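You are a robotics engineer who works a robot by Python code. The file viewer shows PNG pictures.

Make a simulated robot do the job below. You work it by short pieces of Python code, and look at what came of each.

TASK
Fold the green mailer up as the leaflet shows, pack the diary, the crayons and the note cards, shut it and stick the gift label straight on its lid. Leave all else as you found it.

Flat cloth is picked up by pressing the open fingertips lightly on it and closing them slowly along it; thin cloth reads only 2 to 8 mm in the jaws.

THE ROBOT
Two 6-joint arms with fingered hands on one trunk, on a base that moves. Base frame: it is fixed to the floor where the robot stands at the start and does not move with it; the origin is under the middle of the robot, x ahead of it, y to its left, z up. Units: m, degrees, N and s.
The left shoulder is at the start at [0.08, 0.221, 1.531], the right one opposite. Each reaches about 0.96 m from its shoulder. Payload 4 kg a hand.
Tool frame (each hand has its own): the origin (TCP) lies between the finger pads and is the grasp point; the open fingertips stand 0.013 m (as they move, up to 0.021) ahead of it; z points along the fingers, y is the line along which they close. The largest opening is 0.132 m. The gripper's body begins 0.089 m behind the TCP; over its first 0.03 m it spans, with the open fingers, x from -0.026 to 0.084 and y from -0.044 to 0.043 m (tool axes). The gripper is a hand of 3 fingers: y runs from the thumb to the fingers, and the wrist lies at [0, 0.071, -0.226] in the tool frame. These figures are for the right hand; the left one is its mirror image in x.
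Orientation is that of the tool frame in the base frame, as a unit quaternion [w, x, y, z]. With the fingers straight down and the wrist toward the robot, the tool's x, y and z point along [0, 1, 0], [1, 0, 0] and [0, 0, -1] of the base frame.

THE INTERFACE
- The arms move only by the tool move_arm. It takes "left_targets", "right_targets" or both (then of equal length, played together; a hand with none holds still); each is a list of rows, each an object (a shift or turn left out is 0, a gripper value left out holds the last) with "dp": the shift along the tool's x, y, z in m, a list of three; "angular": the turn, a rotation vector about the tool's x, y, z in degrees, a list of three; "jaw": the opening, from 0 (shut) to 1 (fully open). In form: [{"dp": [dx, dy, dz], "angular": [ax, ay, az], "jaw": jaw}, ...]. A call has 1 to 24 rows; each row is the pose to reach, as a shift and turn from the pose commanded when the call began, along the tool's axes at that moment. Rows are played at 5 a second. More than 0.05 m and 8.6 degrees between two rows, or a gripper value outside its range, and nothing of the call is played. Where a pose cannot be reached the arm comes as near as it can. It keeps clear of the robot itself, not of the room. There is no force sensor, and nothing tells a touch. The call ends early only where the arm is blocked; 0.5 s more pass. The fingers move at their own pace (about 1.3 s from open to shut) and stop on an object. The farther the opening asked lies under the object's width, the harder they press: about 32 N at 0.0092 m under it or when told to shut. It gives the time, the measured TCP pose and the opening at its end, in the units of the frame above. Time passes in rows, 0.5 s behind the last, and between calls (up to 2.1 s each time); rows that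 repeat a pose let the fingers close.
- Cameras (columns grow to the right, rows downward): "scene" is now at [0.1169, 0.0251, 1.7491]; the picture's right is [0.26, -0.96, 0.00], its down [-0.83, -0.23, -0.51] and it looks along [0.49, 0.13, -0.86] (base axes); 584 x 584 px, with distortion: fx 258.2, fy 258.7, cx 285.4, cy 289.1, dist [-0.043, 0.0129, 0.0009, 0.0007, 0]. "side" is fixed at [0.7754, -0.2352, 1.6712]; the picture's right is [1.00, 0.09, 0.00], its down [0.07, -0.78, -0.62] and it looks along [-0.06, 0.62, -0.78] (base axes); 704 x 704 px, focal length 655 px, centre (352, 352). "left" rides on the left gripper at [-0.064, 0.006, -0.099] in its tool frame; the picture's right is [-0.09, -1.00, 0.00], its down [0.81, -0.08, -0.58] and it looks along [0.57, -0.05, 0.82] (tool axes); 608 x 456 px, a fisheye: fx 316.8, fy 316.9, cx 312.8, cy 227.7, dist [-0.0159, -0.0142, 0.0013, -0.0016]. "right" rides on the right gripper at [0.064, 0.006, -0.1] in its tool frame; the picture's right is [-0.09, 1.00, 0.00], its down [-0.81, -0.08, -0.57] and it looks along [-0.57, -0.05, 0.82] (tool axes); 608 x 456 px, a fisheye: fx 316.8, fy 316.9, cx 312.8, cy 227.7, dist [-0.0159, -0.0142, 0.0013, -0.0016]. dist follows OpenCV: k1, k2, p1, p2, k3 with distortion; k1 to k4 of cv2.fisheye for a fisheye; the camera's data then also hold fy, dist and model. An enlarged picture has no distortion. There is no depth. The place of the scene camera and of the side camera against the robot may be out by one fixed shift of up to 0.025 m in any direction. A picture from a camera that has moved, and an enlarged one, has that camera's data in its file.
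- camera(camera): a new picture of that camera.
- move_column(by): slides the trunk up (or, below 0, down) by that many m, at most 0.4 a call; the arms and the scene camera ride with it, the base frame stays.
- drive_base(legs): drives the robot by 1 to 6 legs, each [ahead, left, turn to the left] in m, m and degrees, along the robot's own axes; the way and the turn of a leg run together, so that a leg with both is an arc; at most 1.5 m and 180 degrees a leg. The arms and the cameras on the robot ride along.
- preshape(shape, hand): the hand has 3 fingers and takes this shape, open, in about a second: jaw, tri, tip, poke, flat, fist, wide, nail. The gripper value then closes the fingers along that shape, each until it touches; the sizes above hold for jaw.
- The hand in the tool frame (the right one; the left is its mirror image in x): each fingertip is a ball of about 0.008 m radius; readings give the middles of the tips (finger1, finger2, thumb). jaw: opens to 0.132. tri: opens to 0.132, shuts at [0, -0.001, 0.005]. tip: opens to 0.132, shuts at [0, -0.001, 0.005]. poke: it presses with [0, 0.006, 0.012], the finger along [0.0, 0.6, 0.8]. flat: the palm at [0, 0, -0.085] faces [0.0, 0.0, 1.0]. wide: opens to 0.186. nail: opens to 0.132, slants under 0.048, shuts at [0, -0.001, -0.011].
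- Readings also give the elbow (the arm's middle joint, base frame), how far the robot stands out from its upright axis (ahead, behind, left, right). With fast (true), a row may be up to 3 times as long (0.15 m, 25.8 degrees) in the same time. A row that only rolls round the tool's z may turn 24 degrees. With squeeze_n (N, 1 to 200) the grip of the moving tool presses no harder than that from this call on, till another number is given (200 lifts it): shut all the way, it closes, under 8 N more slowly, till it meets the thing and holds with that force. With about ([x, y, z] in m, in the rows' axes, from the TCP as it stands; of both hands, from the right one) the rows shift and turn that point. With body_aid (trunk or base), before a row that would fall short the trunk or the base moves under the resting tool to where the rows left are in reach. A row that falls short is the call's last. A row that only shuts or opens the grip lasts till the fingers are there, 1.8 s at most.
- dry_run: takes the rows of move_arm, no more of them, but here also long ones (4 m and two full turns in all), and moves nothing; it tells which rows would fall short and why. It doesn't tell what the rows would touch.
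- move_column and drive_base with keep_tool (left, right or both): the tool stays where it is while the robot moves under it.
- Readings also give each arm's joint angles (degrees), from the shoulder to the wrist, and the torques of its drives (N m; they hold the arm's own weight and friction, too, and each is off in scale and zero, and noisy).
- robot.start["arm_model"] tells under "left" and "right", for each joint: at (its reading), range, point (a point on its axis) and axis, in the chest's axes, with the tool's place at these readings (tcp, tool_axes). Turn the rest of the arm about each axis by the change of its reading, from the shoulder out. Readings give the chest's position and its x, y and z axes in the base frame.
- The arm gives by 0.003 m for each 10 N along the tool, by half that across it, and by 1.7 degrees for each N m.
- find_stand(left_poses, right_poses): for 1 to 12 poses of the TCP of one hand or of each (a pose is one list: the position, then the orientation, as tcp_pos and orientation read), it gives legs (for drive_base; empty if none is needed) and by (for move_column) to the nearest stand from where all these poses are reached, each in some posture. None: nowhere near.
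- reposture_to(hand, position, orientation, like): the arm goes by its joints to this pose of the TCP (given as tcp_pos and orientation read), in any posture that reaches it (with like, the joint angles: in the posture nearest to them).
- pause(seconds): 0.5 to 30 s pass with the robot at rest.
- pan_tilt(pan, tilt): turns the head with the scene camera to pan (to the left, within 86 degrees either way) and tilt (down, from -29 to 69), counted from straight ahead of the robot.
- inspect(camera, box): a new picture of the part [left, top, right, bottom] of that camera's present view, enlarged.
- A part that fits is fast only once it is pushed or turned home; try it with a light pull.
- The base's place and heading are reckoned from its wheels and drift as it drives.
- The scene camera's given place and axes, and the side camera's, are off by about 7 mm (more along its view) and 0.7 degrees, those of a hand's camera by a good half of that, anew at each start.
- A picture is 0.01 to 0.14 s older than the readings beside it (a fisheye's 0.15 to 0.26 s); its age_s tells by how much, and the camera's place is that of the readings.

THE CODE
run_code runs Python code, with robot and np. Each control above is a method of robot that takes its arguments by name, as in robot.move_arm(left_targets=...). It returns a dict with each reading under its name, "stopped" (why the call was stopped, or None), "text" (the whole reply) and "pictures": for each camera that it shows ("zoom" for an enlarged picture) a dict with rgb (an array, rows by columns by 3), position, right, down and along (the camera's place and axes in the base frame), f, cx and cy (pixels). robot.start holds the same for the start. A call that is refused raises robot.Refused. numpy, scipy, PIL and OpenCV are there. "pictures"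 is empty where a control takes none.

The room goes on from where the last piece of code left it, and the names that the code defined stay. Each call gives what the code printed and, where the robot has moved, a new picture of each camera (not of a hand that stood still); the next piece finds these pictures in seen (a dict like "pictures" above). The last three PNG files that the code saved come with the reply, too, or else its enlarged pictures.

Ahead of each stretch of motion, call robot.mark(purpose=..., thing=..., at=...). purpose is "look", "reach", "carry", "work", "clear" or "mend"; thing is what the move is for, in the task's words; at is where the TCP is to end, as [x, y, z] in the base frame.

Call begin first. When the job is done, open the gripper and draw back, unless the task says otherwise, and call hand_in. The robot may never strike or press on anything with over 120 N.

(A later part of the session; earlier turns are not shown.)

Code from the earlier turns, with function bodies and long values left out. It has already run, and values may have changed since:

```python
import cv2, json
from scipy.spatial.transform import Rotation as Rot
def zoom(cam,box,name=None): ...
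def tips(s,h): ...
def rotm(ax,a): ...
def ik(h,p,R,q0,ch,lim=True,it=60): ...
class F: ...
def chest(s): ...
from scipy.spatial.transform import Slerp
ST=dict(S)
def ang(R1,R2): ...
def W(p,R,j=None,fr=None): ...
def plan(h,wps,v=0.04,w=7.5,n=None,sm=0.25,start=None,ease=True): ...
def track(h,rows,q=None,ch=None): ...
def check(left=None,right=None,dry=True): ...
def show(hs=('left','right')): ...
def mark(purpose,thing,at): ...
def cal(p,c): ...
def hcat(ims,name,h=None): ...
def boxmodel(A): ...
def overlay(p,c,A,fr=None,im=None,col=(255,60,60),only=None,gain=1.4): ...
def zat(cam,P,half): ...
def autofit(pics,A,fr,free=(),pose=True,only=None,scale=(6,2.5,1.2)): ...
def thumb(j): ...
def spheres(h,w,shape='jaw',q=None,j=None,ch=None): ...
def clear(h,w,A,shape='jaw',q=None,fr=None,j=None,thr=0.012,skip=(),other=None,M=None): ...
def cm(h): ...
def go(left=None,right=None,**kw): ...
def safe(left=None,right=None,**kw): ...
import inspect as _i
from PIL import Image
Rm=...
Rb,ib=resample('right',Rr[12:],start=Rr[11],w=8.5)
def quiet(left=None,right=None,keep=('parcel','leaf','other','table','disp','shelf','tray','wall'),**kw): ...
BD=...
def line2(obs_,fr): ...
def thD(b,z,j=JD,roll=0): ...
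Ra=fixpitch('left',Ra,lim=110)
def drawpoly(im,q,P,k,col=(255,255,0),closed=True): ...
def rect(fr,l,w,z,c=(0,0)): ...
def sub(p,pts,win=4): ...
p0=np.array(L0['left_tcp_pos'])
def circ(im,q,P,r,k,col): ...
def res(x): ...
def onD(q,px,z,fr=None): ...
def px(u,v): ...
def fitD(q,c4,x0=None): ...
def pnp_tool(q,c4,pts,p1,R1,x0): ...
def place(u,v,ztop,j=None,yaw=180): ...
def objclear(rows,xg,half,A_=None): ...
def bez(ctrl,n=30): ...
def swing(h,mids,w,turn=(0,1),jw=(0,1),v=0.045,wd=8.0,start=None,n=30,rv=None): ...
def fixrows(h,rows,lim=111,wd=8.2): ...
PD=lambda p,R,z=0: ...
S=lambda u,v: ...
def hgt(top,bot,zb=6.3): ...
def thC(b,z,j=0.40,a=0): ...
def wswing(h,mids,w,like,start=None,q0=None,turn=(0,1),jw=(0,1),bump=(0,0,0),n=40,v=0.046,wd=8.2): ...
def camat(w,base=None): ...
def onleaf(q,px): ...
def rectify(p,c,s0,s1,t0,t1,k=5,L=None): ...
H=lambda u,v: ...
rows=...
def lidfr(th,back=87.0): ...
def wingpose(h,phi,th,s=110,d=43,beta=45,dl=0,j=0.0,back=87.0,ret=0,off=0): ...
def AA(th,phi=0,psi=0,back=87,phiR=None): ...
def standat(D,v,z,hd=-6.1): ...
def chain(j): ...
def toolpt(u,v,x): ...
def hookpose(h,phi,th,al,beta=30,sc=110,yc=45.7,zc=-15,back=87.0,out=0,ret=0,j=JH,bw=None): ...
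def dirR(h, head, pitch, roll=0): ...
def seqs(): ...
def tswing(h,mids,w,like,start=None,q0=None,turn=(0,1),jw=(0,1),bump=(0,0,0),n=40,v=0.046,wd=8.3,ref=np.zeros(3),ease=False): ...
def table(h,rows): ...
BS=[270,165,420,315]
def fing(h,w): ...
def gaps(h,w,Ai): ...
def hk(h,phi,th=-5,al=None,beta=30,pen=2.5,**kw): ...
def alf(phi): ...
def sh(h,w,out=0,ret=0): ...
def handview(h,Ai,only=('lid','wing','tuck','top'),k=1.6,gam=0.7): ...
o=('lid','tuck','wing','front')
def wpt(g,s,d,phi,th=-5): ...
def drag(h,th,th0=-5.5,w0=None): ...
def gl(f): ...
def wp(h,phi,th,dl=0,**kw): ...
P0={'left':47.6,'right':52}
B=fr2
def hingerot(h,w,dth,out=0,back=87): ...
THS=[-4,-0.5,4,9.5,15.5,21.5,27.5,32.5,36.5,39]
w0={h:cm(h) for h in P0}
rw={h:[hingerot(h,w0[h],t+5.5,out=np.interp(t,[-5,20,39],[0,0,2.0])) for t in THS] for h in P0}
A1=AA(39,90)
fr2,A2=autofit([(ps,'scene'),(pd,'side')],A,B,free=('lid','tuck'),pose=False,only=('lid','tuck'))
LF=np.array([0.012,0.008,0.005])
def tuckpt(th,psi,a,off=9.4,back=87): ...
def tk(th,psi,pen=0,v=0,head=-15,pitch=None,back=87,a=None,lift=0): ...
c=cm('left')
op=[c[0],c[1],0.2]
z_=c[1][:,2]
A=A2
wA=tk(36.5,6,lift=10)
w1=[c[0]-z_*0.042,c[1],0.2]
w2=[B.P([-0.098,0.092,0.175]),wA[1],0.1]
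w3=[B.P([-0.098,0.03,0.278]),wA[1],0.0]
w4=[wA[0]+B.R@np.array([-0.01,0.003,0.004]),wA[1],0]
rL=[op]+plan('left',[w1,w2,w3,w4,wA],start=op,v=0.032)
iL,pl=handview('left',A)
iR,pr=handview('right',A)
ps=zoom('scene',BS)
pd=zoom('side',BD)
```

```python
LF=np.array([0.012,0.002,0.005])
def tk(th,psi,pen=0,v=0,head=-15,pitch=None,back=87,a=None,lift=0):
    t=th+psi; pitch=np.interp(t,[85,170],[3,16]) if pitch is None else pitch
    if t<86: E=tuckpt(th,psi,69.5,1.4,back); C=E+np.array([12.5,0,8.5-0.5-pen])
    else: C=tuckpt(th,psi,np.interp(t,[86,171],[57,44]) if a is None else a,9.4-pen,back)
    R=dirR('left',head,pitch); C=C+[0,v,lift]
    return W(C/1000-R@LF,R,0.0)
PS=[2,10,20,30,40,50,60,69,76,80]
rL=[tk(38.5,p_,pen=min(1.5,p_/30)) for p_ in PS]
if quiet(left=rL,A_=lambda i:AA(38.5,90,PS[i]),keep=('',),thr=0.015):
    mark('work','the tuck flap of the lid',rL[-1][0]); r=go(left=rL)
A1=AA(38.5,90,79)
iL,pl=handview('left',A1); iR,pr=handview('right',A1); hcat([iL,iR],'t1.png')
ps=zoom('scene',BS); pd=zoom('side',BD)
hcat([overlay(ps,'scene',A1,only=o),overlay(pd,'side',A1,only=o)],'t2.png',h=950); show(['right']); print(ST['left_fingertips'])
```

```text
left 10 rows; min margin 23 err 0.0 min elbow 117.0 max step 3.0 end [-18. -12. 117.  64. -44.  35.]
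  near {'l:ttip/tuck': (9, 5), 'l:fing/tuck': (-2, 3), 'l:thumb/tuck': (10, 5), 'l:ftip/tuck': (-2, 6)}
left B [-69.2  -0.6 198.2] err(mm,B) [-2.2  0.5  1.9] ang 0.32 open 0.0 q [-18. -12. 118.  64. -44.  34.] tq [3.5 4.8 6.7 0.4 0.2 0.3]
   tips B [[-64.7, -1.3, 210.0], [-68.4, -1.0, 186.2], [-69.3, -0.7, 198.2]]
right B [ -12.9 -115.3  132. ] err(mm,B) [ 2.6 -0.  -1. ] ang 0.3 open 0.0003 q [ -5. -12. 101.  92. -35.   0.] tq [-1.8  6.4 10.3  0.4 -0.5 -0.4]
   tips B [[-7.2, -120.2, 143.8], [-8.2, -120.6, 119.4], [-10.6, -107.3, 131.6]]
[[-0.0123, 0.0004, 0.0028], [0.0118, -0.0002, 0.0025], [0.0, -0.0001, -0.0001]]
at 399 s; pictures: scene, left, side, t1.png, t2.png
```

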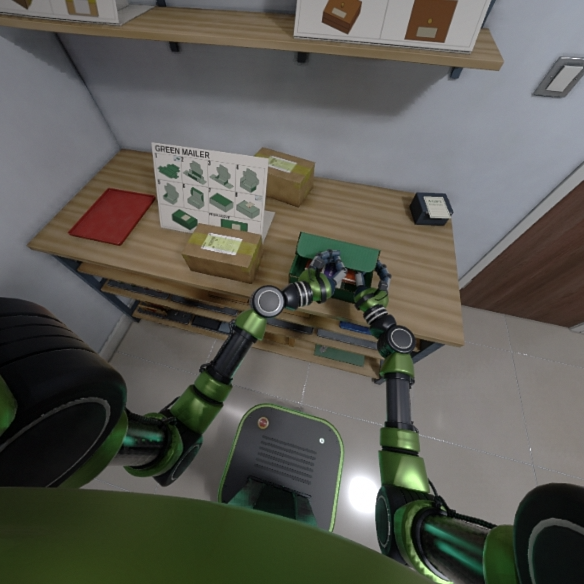

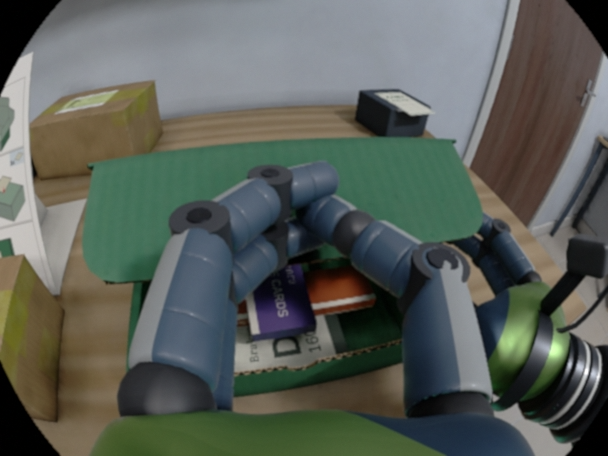

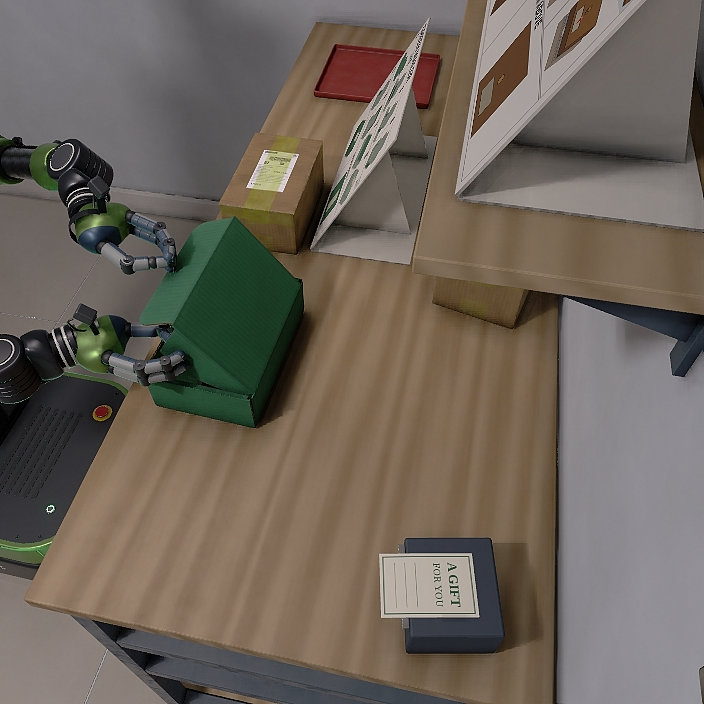

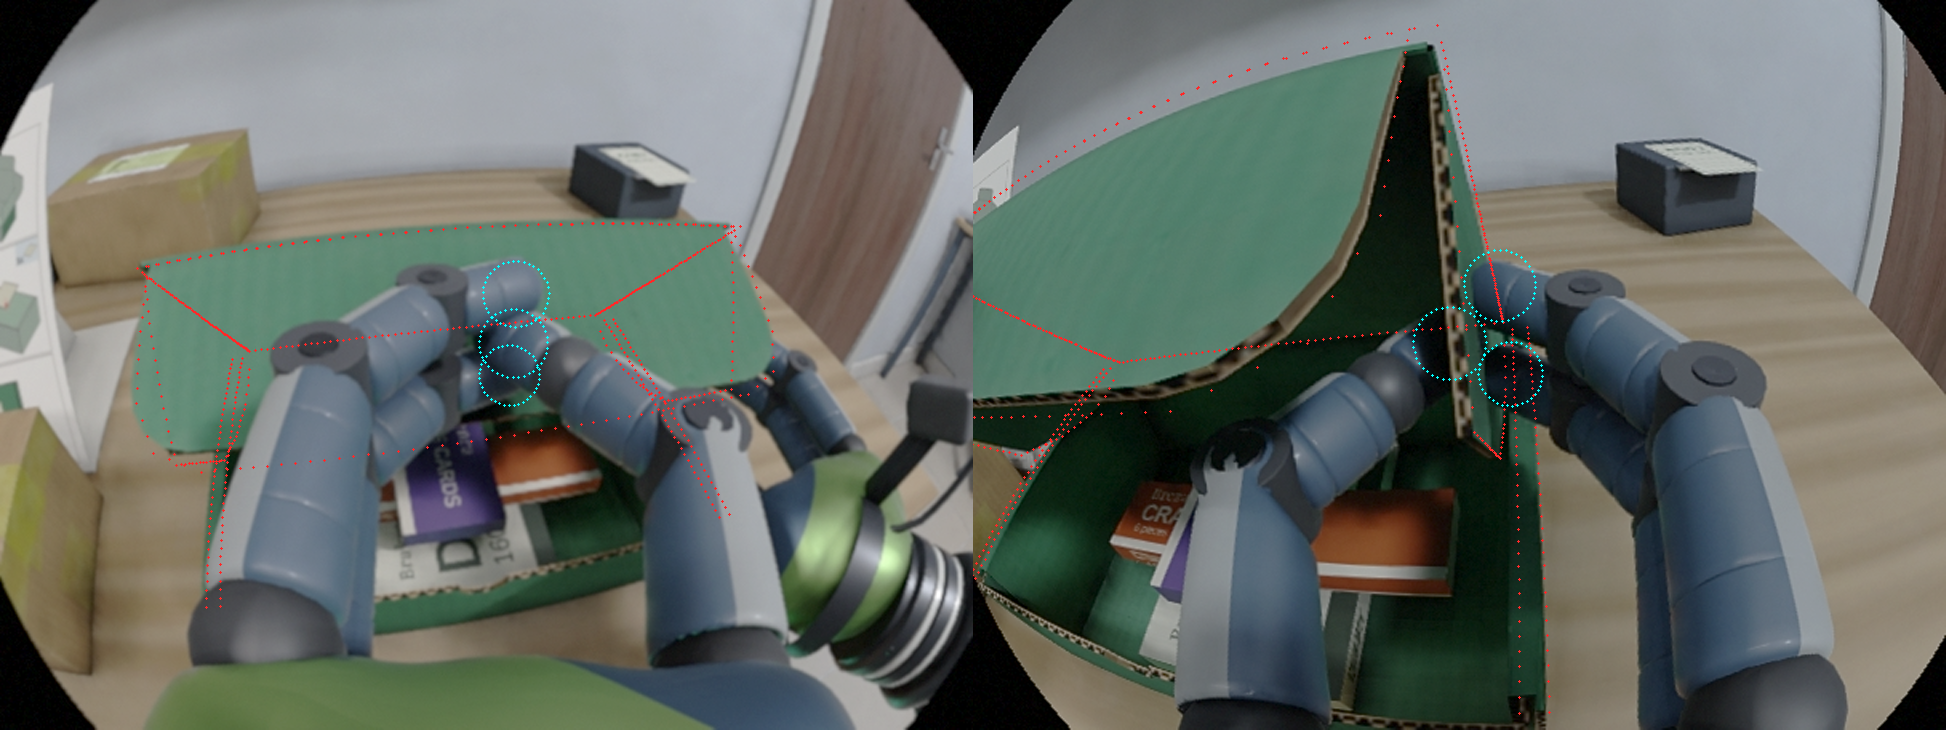

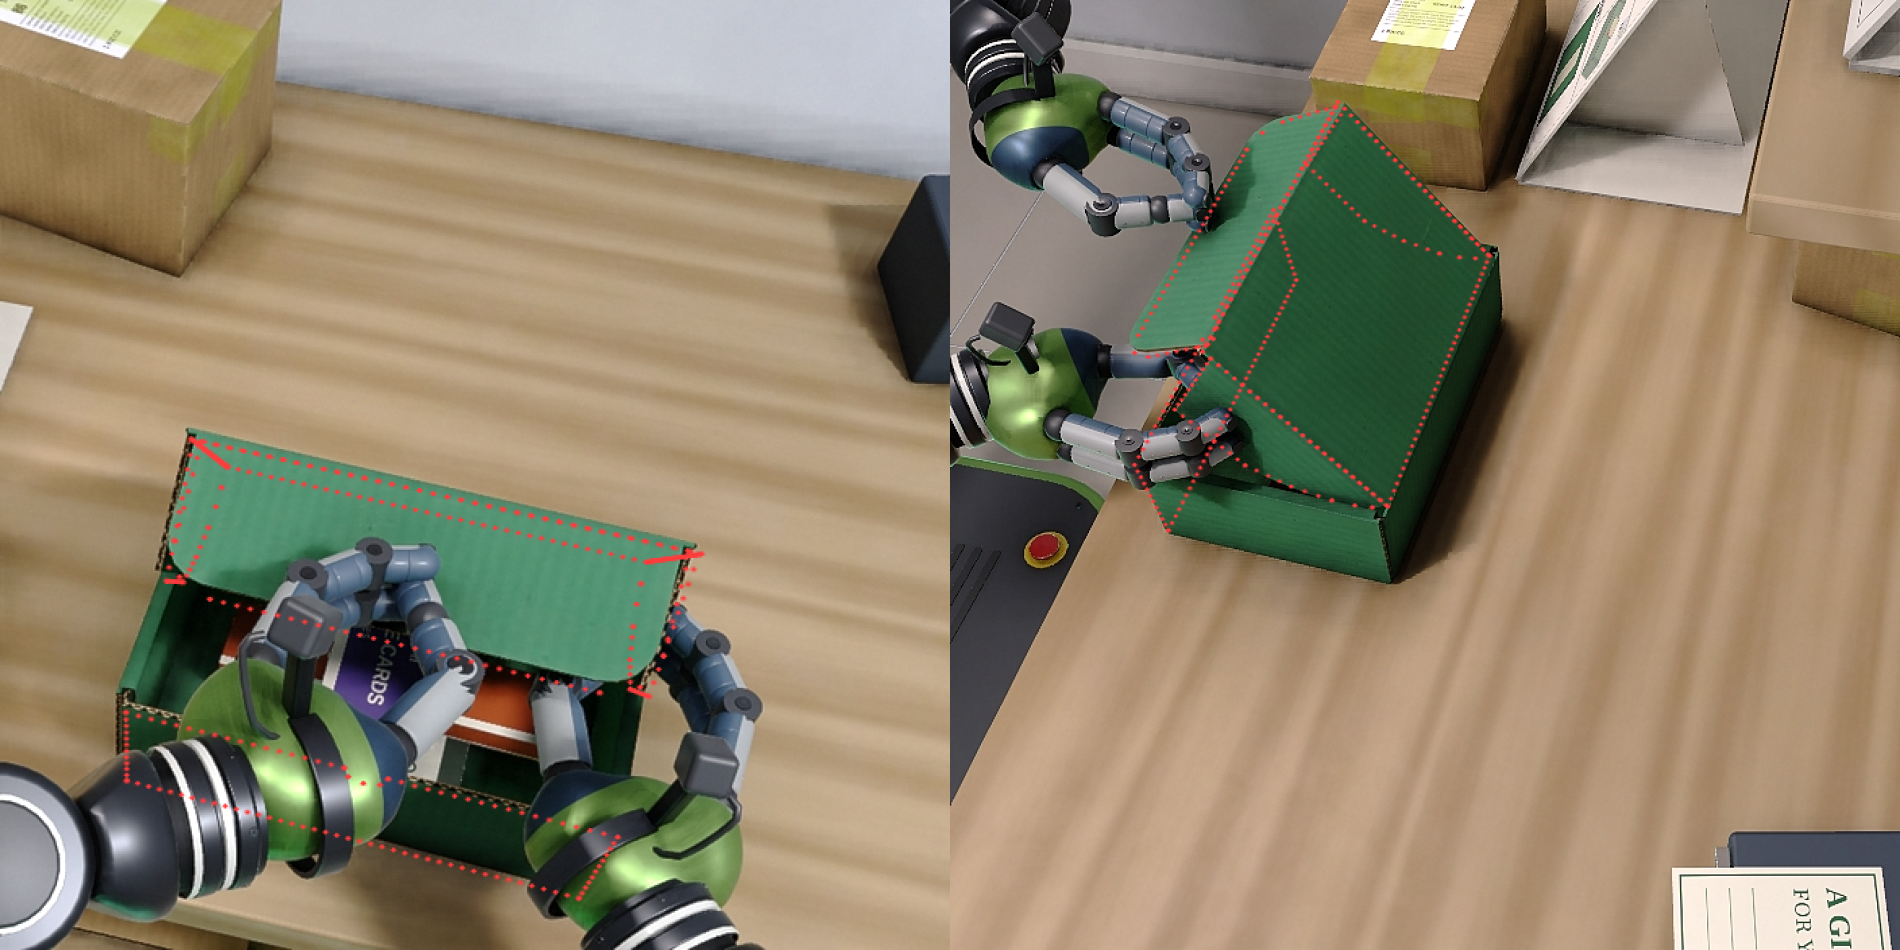

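```python
A=AA(40,90,73); B_=F(0.5155,0.4172,-8.9)
for pics in ([(ps,'scene'),(pd,'side')],[(ps,'scene'),(pl,'left')],[(ps,'scene'),(pd,'side'),(pl,'left'),(pr,'right')]):
    fr2,A2=autofit(pics,A,B_,free=('lid','tuck'),only=('lid','tuck','front','side','base'))
def zz(c_,P,hf,Ai,fr,only=('lid','tuck','front','sideL','sideR','wing','back'),sz=950,hands=('left',)):
    p=zat(c_,P,hf); q=cal(p,c_); k=sz/p['rgb'].shape[0]
    im=cv2.resize(np.clip((p['rgb']/255.)**0.7*255,0,255).astype(np.uint8),(sz,sz),interpolation=cv2.INTER_CUBIC)
    for n,Pp in boxmodel(Ai).items():
        if n.startswith(only): drawpoly(im,q,fr.P(Pp),k,(255,40,40))
    for h in hands:
        for t,rr in zip(tips(ST,h),(0.008,0.008,0.0085)): circ(im,q,t,rr,k,(0,255,255))
    return im,q
i1,q1=zz('scene',B.P([-0.04,0,0.12]),48,A2,fr2); i2,q2=zz('side',B.P([-0.0,-0.02,0.11]),125,A2,fr2); hcat([i1,i2],'t1.png')
```

```text
fit [0.5151 0.4161 0.8012] -9.11 {'lid': np.float64(40.9), 'tuck': np.float64(73.0)} inl 0.5
fit [0.5186 0.4194 0.8012] -8.7 {'lid': np.float64(41.8), 'tuck': np.float64(72.6)} inl 0.44
fit [0.5172 0.4165 0.8012] -8.76 {'lid': np.float64(41.8), 'tuck': np.float64(75.2)} inl 0.4
at 399 s; pictures: t1.png
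```

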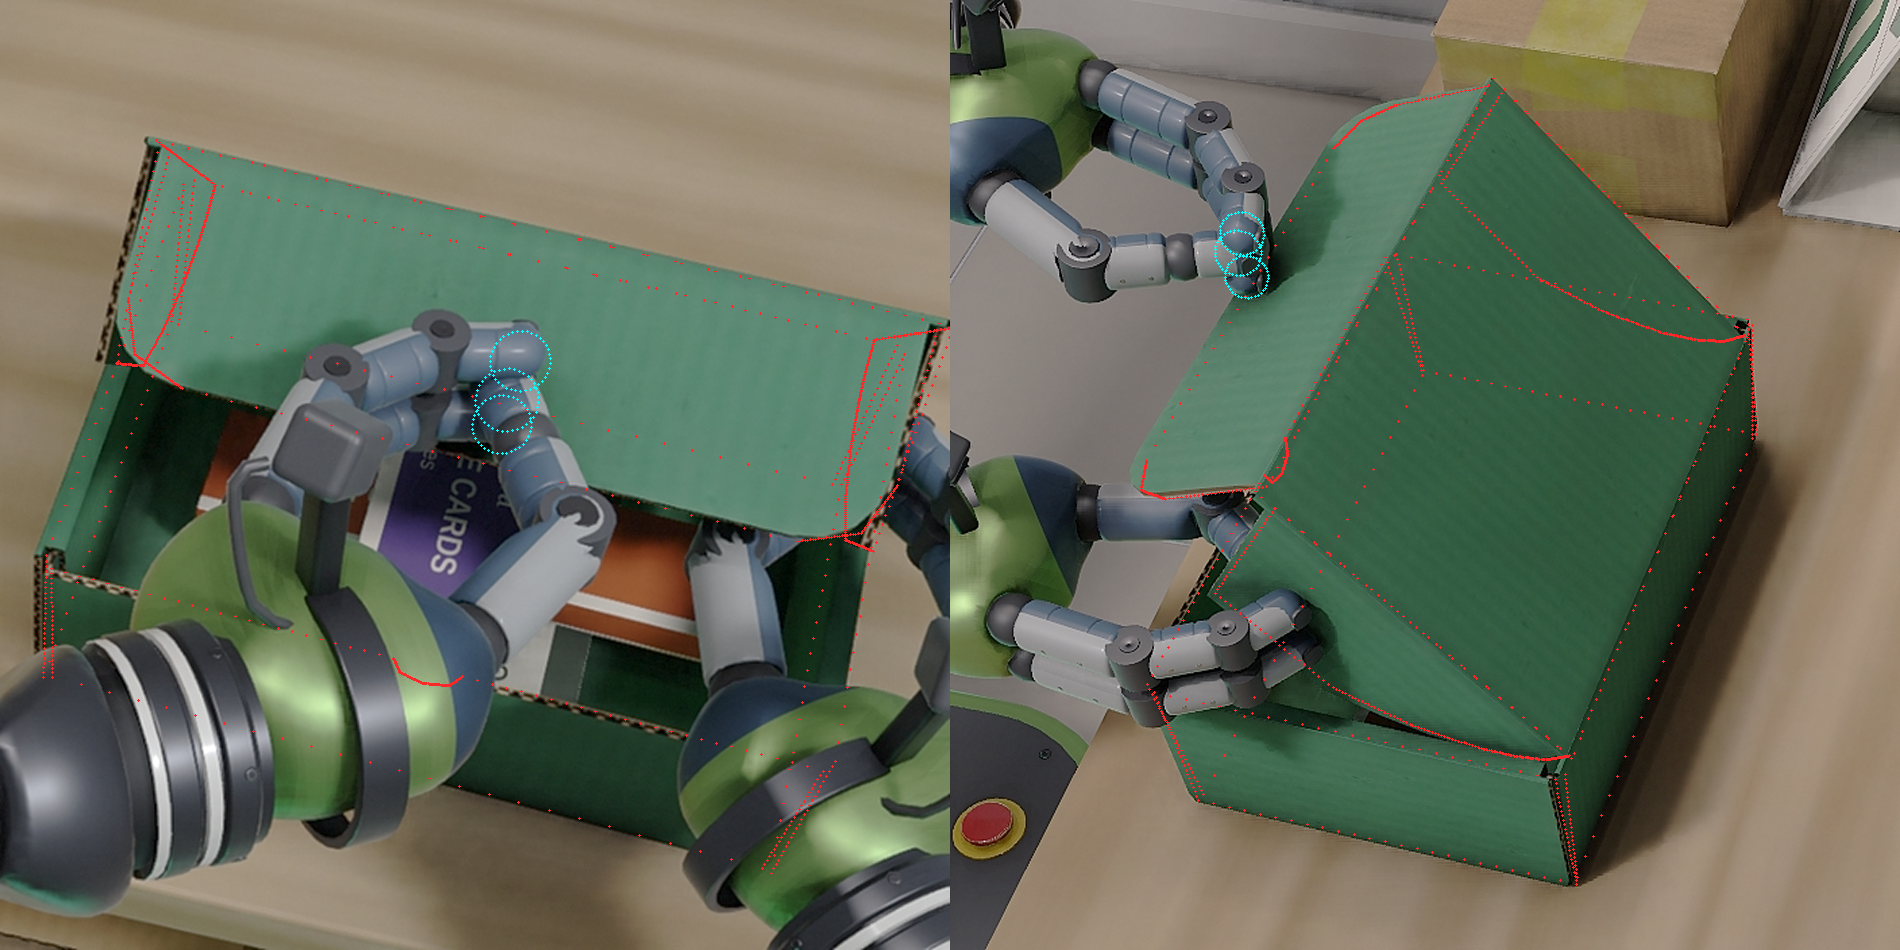

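```python
B=F(0.5165,0.4178,-8.9); A=AA(38.7,90,73.5)
RF=np.array([-0.012,0.0005,0.003])
def lidtop(th,s=68,v=-5,pen=0,head=12,pitch=66,h='right',back=87):
    Hh,es,en=lidfr(th,back); C=Hh+s*es-(9.4-pen)*en+[0,v,0]; R=dirR(h,head,pitch)
    return W(C/1000-R@(RF if h=='right' else RF*[-1,1,1]),R,0.0)
c=cm('right'); op=[c[0],c[1],0.2]; z_=c[1][:,2]; wT=lidtop(38.7,pen=-5)
sl=Slerp([0,1],Rot.from_matrix([c[1],wT[1]])); RS=lambda t:sl(t).as_matrix()
wps=[[c[0]-z_*0.036+B.R@np.array([0,-0.002,-0.002]),c[1],0.2],[B.P([-0.058,-0.165,0.135]),RS(0.08),0.12],[B.P([-0.01,-0.175,0.185]),RS(0.45),0.0],[B.P([0.045,-0.11,0.19]),RS(0.8),0],[B.P([0.062,-0.025,0.165]),wT[1],0],wT]
rR=[op]+plan('right',wps,start=op,v=0.032)
table('right',rR); quiet(right=rR,keep=('',),thr=0.015)
for th in (50,67,80,90):
    w=lidtop(th,pen=3); q=ik('right',w[0],w[1],track('right',rR)[-1][0],chest(ST),lim=False)[0]; print(th,q.round(0),clear('right',w,AA(th,90,100),'jaw',q,j=0,thr=0.02))
```

```text
[ -18. -117.  133.] [ -5. -12. 102.  91. -35.   1.] 89 0.2
[ -29. -118.  133.] [ -5. -14. 103.  92. -35.   0.] 89 0.2
[ -53. -128.  132.] [ -4. -17. 107.  91. -37.   2.] 88 0.19
[ -57. -157.  135.] [  3. -18. 110.  83. -44.  11.] 85 0.13
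[ -47. -167.  147.] [  6. -16. 115.  72. -51.  27.] 78 0.09
[ -32. -170.  162.] [  6. -11. 118.  61. -59.  43.] 71 0.05
[ -17. -174.  178.] [  7.  -5. 120.  54. -69.  56.] 63 0.02
[  -1. -164.  186.] [  5.   1. 119.  49. -77.  66.] 56 0.0
[  17. -143.  187.] [  2.   8. 115.  46. -83.  75.] 49 0.0
[  35. -122.  189.] [ -1.  15. 109.  43. -89.  82.] 41 0.0
[ 48. -97. 186.] [ -4.  21. 103.  42. -92.  87.] 35 0.0
[ 54. -66. 177.] [ -7.  25.  97.  40. -92.  90.] 30 0.0
[ 60. -36. 168.] [-10.  28.  91.  39. -92.  93.] 26 0.0
[ 63. -11. 154.] [-13.  30.  86.  39. -90.  94.] 24 0.0
[ 64.  -2. 146.] [-13.  30.  85.  38. -88.  93.] 24 0.0
right 15 rows; min margin 23 err 0.0 min elbow 85.0 max step 16.0 end [-13.  30.  85.  38. -88.  93.]
  near {'r:ttip/wingR': (0, 2), 'r:ftip/wingR': (13, 0), 'r:thumb/wingR': (0, 8), 'r:thumb/lid': (-5, 8), 'r:thumb/tuck': (-3, 8), 'r:ttip/lid': (13, 8), 'r:fing/lid': (10, 14), 'r:ftip/lid': (6, 14)}
50 [-14.  27.   0.  87.  38. -88.  94.] {'ttip/lid': 5, 'fing/lid': 3, 'thumb/lid': 9, 'ftip/lid': -3}
67 [-14.  25.   0.  89.  38. -87.  93.] {'ttip/lid': 3, 'fing/lid': 4, 'thumb/lid': 11, 'ftip/lid': -4}
80 [-14.  23.   0.  88.  38. -85.  92.] {'ttip/lid': 1, 'fing/lid': 4, 'thumb/lid': 11, 'ftip/lid': -4}
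90 [-15.  22.   0.  88.  38. -84.  91.] {'ttip/lid': 0, 'fing/lid': 4, 'thumb/lid': 11, 'ftip/lid': -5}
at 399 s; pictures: scene, side
```

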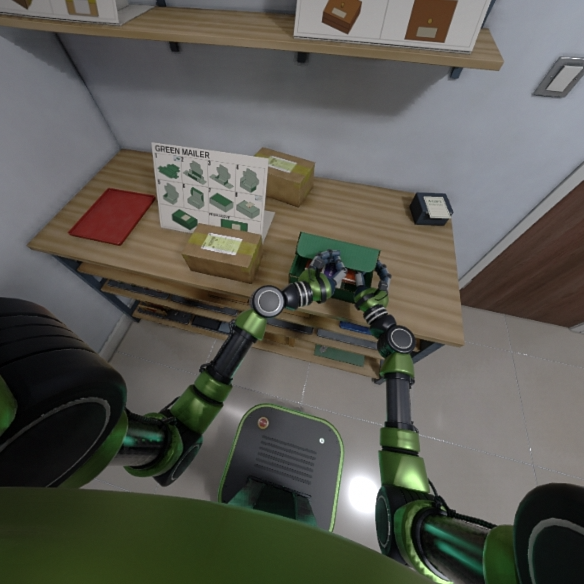

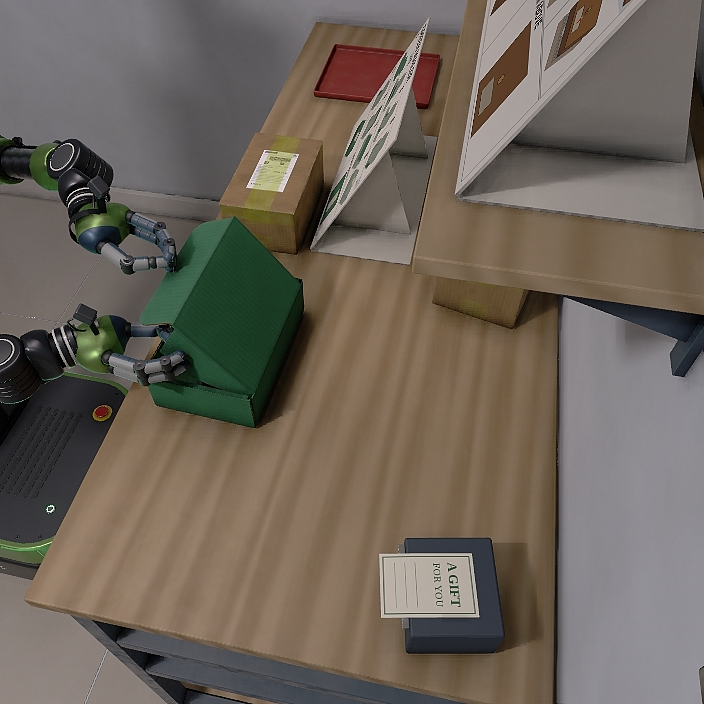

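```python
show()
```

```text
left B [-73.2  -2.9 198.2] err(mm,B) [-2.2  0.5  1.9] ang 0.32 open 0.0 q [-18. -12. 118.  64. -44.  34.] tq [3.5 4.8 6.7 0.4 0.2 0.3]
   tips B [[-68.8, -3.5, 210.0], [-72.5, -3.3, 186.2], [-73.4, -2.9, 198.2]]
right B [ -15.4 -116.8  132. ] err(mm,B) [ 2.6  0.  -1. ] ang 0.3 open 0.0003 q [ -5. -12. 101.  92. -35.   0.] tq [-1.8  6.4 10.3  0.4 -0.5 -0.4]
   tips B [[-9.7, -121.6, 143.8], [-10.6, -122.0, 119.4], [-13.2, -108.8, 131.6]]
at 399 s; pictures: none, as the robot has not moved
```

```python
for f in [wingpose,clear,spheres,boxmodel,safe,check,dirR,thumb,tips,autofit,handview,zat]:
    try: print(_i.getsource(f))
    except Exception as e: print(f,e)
print(RF,LF,A)
Pc=B.P([0,0,0.13])
im1,_=zz('side',Pc,0.2,A,B,hands=('left','right'),sz=900); im2,_=zz('scene',Pc,0.2,A,B,hands=('left','right'),sz=900)
Image.fromarray(np.hstack([im1,im2])).save('a.png')
```

```text
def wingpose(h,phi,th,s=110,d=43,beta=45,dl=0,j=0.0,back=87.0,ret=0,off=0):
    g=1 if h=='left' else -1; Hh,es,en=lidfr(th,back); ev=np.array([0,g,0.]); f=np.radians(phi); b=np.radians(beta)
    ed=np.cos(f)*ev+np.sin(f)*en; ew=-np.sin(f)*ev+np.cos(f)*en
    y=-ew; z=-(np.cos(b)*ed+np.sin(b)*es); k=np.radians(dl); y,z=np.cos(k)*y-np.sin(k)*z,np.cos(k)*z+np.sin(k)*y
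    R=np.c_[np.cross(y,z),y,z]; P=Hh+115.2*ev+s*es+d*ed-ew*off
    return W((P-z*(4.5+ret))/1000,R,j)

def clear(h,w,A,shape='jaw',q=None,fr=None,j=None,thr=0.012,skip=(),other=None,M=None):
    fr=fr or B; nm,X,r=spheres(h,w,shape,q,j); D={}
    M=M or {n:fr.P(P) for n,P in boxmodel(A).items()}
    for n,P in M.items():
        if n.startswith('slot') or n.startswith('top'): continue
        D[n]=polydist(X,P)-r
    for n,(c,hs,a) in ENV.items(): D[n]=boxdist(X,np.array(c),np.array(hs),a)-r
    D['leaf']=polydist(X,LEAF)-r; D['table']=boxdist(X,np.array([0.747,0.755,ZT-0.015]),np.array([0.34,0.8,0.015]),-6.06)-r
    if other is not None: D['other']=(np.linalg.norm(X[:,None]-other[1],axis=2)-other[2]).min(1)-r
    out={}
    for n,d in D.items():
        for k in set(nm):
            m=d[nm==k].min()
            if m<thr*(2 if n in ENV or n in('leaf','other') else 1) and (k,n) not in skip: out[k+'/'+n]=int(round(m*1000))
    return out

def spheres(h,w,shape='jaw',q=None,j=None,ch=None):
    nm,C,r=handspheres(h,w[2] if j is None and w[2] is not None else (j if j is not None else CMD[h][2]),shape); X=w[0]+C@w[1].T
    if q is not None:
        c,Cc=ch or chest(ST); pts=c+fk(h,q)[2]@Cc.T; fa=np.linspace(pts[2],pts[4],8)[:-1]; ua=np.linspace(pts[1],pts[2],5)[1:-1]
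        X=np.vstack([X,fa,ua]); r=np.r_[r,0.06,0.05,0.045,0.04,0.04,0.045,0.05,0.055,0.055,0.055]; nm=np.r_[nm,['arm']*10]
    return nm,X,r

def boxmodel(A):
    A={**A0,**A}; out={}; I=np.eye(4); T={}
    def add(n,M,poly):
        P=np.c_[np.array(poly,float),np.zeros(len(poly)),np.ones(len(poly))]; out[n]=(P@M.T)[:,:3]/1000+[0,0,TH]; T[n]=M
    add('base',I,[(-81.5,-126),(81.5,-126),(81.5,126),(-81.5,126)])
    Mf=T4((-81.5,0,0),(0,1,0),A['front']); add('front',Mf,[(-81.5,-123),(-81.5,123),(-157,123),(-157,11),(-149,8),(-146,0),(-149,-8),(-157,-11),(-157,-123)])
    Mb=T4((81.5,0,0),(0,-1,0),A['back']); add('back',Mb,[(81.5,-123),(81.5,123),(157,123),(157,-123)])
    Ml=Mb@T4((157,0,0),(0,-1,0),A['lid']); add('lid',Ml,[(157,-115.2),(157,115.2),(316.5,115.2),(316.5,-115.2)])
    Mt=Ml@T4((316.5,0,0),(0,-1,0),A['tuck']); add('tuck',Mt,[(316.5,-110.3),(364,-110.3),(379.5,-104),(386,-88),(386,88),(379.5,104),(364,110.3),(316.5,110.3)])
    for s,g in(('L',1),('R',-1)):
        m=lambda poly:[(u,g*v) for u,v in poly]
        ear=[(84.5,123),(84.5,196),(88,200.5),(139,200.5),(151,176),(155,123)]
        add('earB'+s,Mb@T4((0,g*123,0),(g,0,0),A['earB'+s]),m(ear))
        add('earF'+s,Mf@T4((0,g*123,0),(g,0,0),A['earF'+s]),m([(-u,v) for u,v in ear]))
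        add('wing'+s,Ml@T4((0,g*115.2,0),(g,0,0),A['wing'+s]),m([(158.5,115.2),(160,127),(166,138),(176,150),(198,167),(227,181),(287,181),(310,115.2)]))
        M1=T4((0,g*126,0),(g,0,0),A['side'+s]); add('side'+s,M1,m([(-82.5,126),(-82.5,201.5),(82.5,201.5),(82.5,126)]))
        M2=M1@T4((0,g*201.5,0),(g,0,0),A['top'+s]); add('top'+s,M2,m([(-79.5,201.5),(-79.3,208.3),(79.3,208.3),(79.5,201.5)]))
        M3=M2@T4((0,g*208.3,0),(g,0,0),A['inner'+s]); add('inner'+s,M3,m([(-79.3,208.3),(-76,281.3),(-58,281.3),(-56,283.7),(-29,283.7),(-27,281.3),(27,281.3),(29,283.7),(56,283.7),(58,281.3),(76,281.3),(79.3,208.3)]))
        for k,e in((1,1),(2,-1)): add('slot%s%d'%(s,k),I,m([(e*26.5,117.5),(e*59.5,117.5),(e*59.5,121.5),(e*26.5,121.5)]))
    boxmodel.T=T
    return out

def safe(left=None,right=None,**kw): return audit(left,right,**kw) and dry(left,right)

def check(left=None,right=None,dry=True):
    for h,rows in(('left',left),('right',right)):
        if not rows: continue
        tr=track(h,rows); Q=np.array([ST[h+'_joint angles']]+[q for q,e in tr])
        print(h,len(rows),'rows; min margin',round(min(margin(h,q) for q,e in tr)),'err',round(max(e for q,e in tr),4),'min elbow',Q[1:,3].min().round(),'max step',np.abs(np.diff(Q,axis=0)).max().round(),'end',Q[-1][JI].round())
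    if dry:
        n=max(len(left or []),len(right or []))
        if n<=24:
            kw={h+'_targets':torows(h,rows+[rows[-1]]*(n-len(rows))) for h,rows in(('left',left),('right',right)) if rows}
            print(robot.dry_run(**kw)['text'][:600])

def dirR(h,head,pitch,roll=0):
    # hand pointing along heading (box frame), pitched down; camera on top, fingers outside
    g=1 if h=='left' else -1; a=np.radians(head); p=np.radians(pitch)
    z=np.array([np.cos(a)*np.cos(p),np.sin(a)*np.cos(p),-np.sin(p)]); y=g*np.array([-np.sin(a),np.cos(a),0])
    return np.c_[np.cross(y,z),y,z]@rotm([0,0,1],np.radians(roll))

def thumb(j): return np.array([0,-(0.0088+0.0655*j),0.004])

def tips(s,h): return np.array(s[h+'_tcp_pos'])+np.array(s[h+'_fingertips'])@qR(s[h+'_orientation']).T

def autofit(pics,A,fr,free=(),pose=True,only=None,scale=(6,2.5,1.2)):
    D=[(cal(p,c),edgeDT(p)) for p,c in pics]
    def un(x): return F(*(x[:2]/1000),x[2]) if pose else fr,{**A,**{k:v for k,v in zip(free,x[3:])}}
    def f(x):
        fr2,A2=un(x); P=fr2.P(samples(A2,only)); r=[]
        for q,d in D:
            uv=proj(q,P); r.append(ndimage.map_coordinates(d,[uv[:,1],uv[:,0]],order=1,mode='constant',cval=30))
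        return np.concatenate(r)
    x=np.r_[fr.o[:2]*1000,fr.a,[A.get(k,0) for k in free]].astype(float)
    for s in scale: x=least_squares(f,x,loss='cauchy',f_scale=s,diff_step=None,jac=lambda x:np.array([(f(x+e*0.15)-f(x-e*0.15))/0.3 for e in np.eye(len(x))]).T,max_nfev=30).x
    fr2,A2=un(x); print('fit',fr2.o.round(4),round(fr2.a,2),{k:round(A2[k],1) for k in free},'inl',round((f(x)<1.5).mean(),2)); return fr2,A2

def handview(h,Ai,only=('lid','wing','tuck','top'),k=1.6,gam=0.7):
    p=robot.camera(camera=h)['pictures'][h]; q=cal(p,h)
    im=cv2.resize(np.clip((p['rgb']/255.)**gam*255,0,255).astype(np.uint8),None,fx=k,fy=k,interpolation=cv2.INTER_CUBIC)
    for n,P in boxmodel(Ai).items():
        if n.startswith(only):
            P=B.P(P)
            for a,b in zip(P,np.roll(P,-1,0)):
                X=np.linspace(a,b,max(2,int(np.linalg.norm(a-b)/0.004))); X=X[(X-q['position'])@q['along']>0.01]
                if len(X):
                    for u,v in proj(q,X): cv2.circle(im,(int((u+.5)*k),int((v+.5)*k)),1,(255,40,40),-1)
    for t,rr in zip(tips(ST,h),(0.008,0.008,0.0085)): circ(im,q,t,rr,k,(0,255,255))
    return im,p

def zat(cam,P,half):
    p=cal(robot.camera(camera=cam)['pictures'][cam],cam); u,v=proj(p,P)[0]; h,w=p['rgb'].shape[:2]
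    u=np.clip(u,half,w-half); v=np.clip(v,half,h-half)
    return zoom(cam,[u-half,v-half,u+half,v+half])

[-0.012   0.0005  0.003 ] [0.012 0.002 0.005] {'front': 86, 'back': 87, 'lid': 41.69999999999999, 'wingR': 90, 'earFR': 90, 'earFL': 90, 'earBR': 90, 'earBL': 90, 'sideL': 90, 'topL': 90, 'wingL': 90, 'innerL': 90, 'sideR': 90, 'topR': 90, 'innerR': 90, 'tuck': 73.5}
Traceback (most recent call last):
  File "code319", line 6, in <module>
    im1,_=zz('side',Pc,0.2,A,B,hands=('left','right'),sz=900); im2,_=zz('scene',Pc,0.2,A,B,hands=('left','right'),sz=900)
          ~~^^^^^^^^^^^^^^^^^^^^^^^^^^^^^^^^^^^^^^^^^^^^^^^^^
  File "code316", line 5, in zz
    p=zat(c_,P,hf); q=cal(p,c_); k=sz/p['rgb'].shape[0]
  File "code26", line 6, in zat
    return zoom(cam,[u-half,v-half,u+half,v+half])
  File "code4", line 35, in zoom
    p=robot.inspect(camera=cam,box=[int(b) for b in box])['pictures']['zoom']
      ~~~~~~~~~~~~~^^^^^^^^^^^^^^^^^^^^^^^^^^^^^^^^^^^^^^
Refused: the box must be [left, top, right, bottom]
at 399 s; pictures: none, as the robot has not moved
```

```python
Pc=B.P([0,0,0.13])
im1,_=zz('side',Pc,140,A,B,hands=('left','right'),sz=900); im2,_=zz('scene',Pc,80,A,B,hands=('left','right'),sz=900)
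Image.fromarray(np.hstack([im1,im2])).save('a.png')
```

```text
at 399 s; pictures: a.png
```

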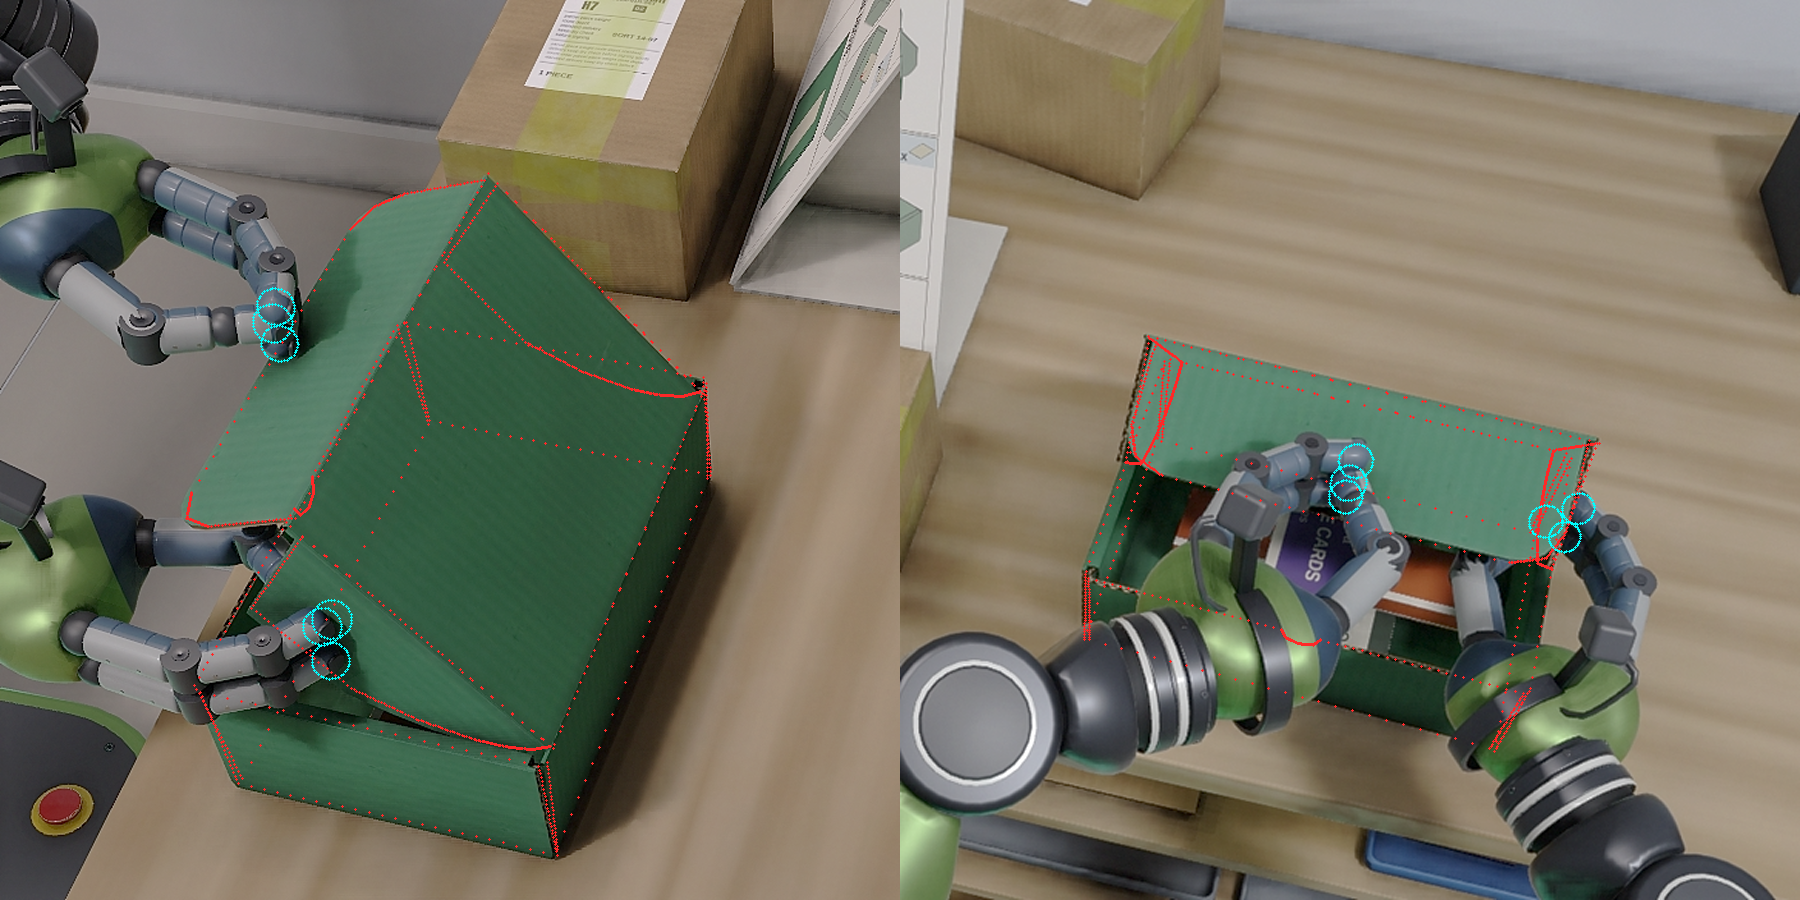

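```python
st=cm('right'); print(B.inv(st[0])*1000, (B.R.T@st[1]).round(2))
wT=lidtop(38.7,pen=-5); print(B.inv(wT[0])*1000)
print(len(op),[ (B.inv(w[0])*1000).round(0) for w in op],[w[2] for w in op]); print([((B.inv(w[0])*1000).round(0),w[2]) for w in wps])
Ra=B.R.T@st[1]; Rb=B.R.T@wT[1]; sl_=Slerp([0,1],Rot.from_matrix([Ra,Rb])); print(ang(Ra,Rb))
def Rm(t): return sl_(t).as_matrix()
p0=B.inv(st[0])
op=[[st[0]-st[1][:,2]*0.0,st[1],0.17]]
wps=[W(p0-Ra[:,2]*0.025,Ra,0.17),W(p0-Ra[:,2]*0.051+[0,-0.001,0.001],Ra,0.17),W([-0.073,-0.150,0.150],Rm(0.1),0.12),W([-0.050,-0.185,0.195],Rm(0.35),0.0),W([0.010,-0.150,0.222],Rm(0.65),0.0),W([0.050,-0.070,0.185],Rm(0.9),0.0),wT]
rows=op+plan('right',wps,v=0.045,w=8.2,sm=0.2,start=op[-1])
table('right',rows)
quiet(None,rows,keep=('lid','tuck','wing','side','front','other','parcel','leaf','shelf'),thr=0.012)
```

```text
[ -18.01300057 -116.80909008  132.95979954] [[ 0.02  0.06  1.  ]
 [-0.04 -1.    0.06]
 [ 1.   -0.04 -0.02]]
[ 63.59854824  -2.48538074 146.49076791]
Traceback (most recent call last):
  File "code321", line 3, in <module>
    print(len(op),[ (B.inv(w[0])*1000).round(0) for w in op],[w[2] for w in op]); print([((B.inv(w[0])*1000).round(0),w[2]) for w in wps])
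                           ~^^^
TypeError: 'float' object is not subscriptable
at 399 s; pictures: none, as the robot has not moved
```

```python
Ra=B.R.T@st[1]; Rb=B.R.T@wT[1]; sl_=Slerp([0,1],Rot.from_matrix([Ra,Rb])); print(ang(Ra,Rb))
def Rm(t): return sl_(t).as_matrix()
p0=B.inv(st[0])
op=[[st[0].copy(),st[1],0.17]]
wps=[W(p0-Ra[:,2]*0.025,Ra,0.17),W(p0-Ra[:,2]*0.051+[0,-0.001,0.001],Ra,0.17),W([-0.073,-0.150,0.150],Rm(0.1),0.12),W([-0.050,-0.185,0.195],Rm(0.35),0.0),W([0.010,-0.150,0.222],Rm(0.65),0.0),W([0.050,-0.070,0.185],Rm(0.9),0.0),wT]
rows=op+plan('right',wps,v=0.045,w=8.2,sm=0.2,start=op[-1])
table('right',rows)
quiet(None,rows,keep=('lid','tuck','wing','side','front','other','parcel','leaf','shelf'),thr=0.012)
```

```text
65.85490386702851
[ -18. -117.  133.] [ -5. -12. 102.  91. -35.   1.] 89 0.17
[ -31. -118.  133.] [ -5. -14. 103.  92. -35.   1.] 89 0.17
[ -66. -123.  136.] [ -5. -19. 109.  91. -35.   1.] 89 0.17
[ -71. -153.  154.] [  2. -20. 117.  74. -46.  23.] 81 0.11
[ -59. -171.  177.] [  7. -16. 123.  62. -58.  41.] 73 0.05
[ -45. -182.  197.] [  9.  -9. 126.  55. -71.  56.] 65 0.0
[ -21. -168.  208.] [  6.  -0. 124.  49. -79.  69.] 57 0.0
[   4. -153.  219.] [  3.   9. 120.  46. -88.  78.] 49 0.0
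[  24. -121.  209.] [ -1.  16. 113.  43. -91.  85.] 41 0.0
[ 43. -84. 191.] [ -5.  22. 103.  41. -93.  89.] 33 0.0
[ 55. -46. 171.] [ -9.  26.  94.  40. -92.  92.] 28 0.0
[ 61. -14. 153.] [-12.  29.  87.  38. -89.  93.] 25 0.0
[ 64.  -2. 146.] [-13.  30.  85.  38. -88.  93.] 24 0.0
right 13 rows; min margin 21 err 0.0 min elbow 85.0 max step 22.0 end [-13.  30.  85.  38. -88.  93.]
  near {'r:ttip/wingR': (8, 1), 'r:ftip/wingR': (11, 0), 'r:fing/lid': (10, 12), 'r:ftip/lid': (6, 12)}
at 399 s; pictures: scene, side
```

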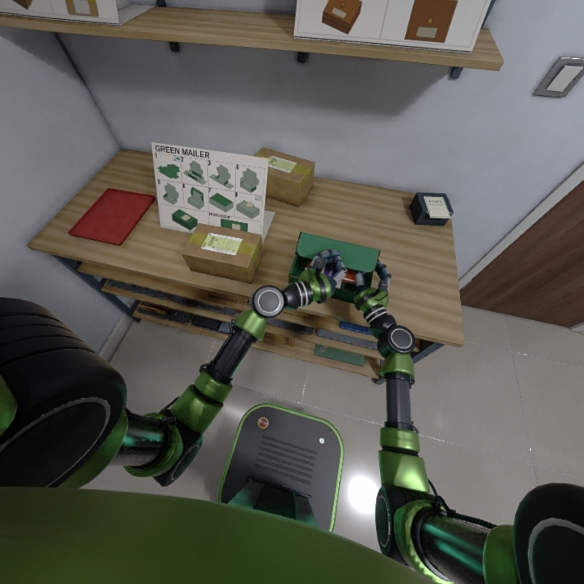

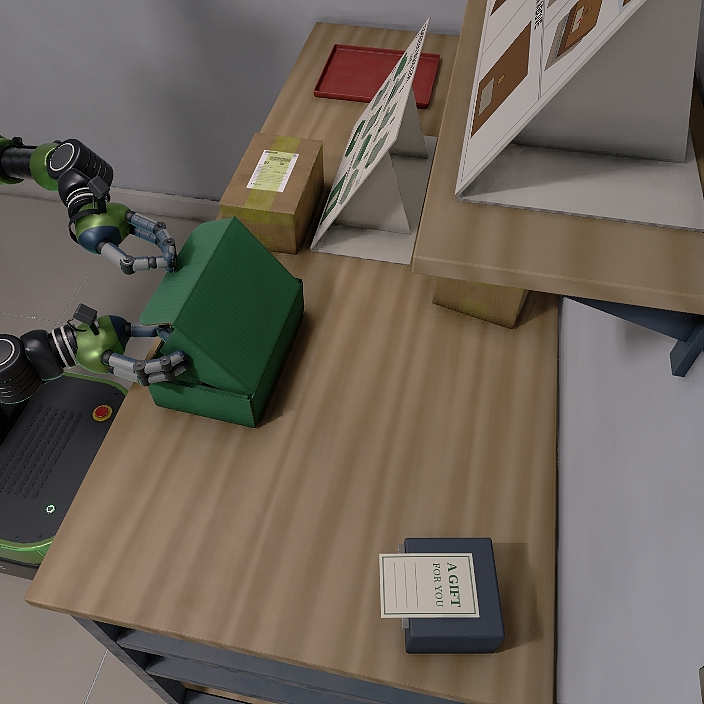

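```python
mark('reach','lid of the green mailer',wT[0])
r=go(None,rows)
Pc=B.P([0,0,0.13])
im1,_=zz('side',Pc,140,A,B,hands=('left','right'),sz=900); im2,_=zz('scene',Pc,80,A,B,hands=('left','right'),sz=900)
Image.fromarray(np.hstack([im1,im2])).save('a.png')
```

```text
right B [ 63.8  -2.8 148.2] err(mm,B) [ 0.2 -0.3  1.7] ang 0.23 open 0.0 q [-13.  30.  85.  38. -89.  94.] tq [-0.7 18.8  8.5  0.3  0.6 -0.1]
   tips B [[75.6, -1.3, 150.0], [54.1, -4.7, 140.4], [63.3, -2.6, 148.2]]
at 403 s; pictures: scene, right, side, a.png
```

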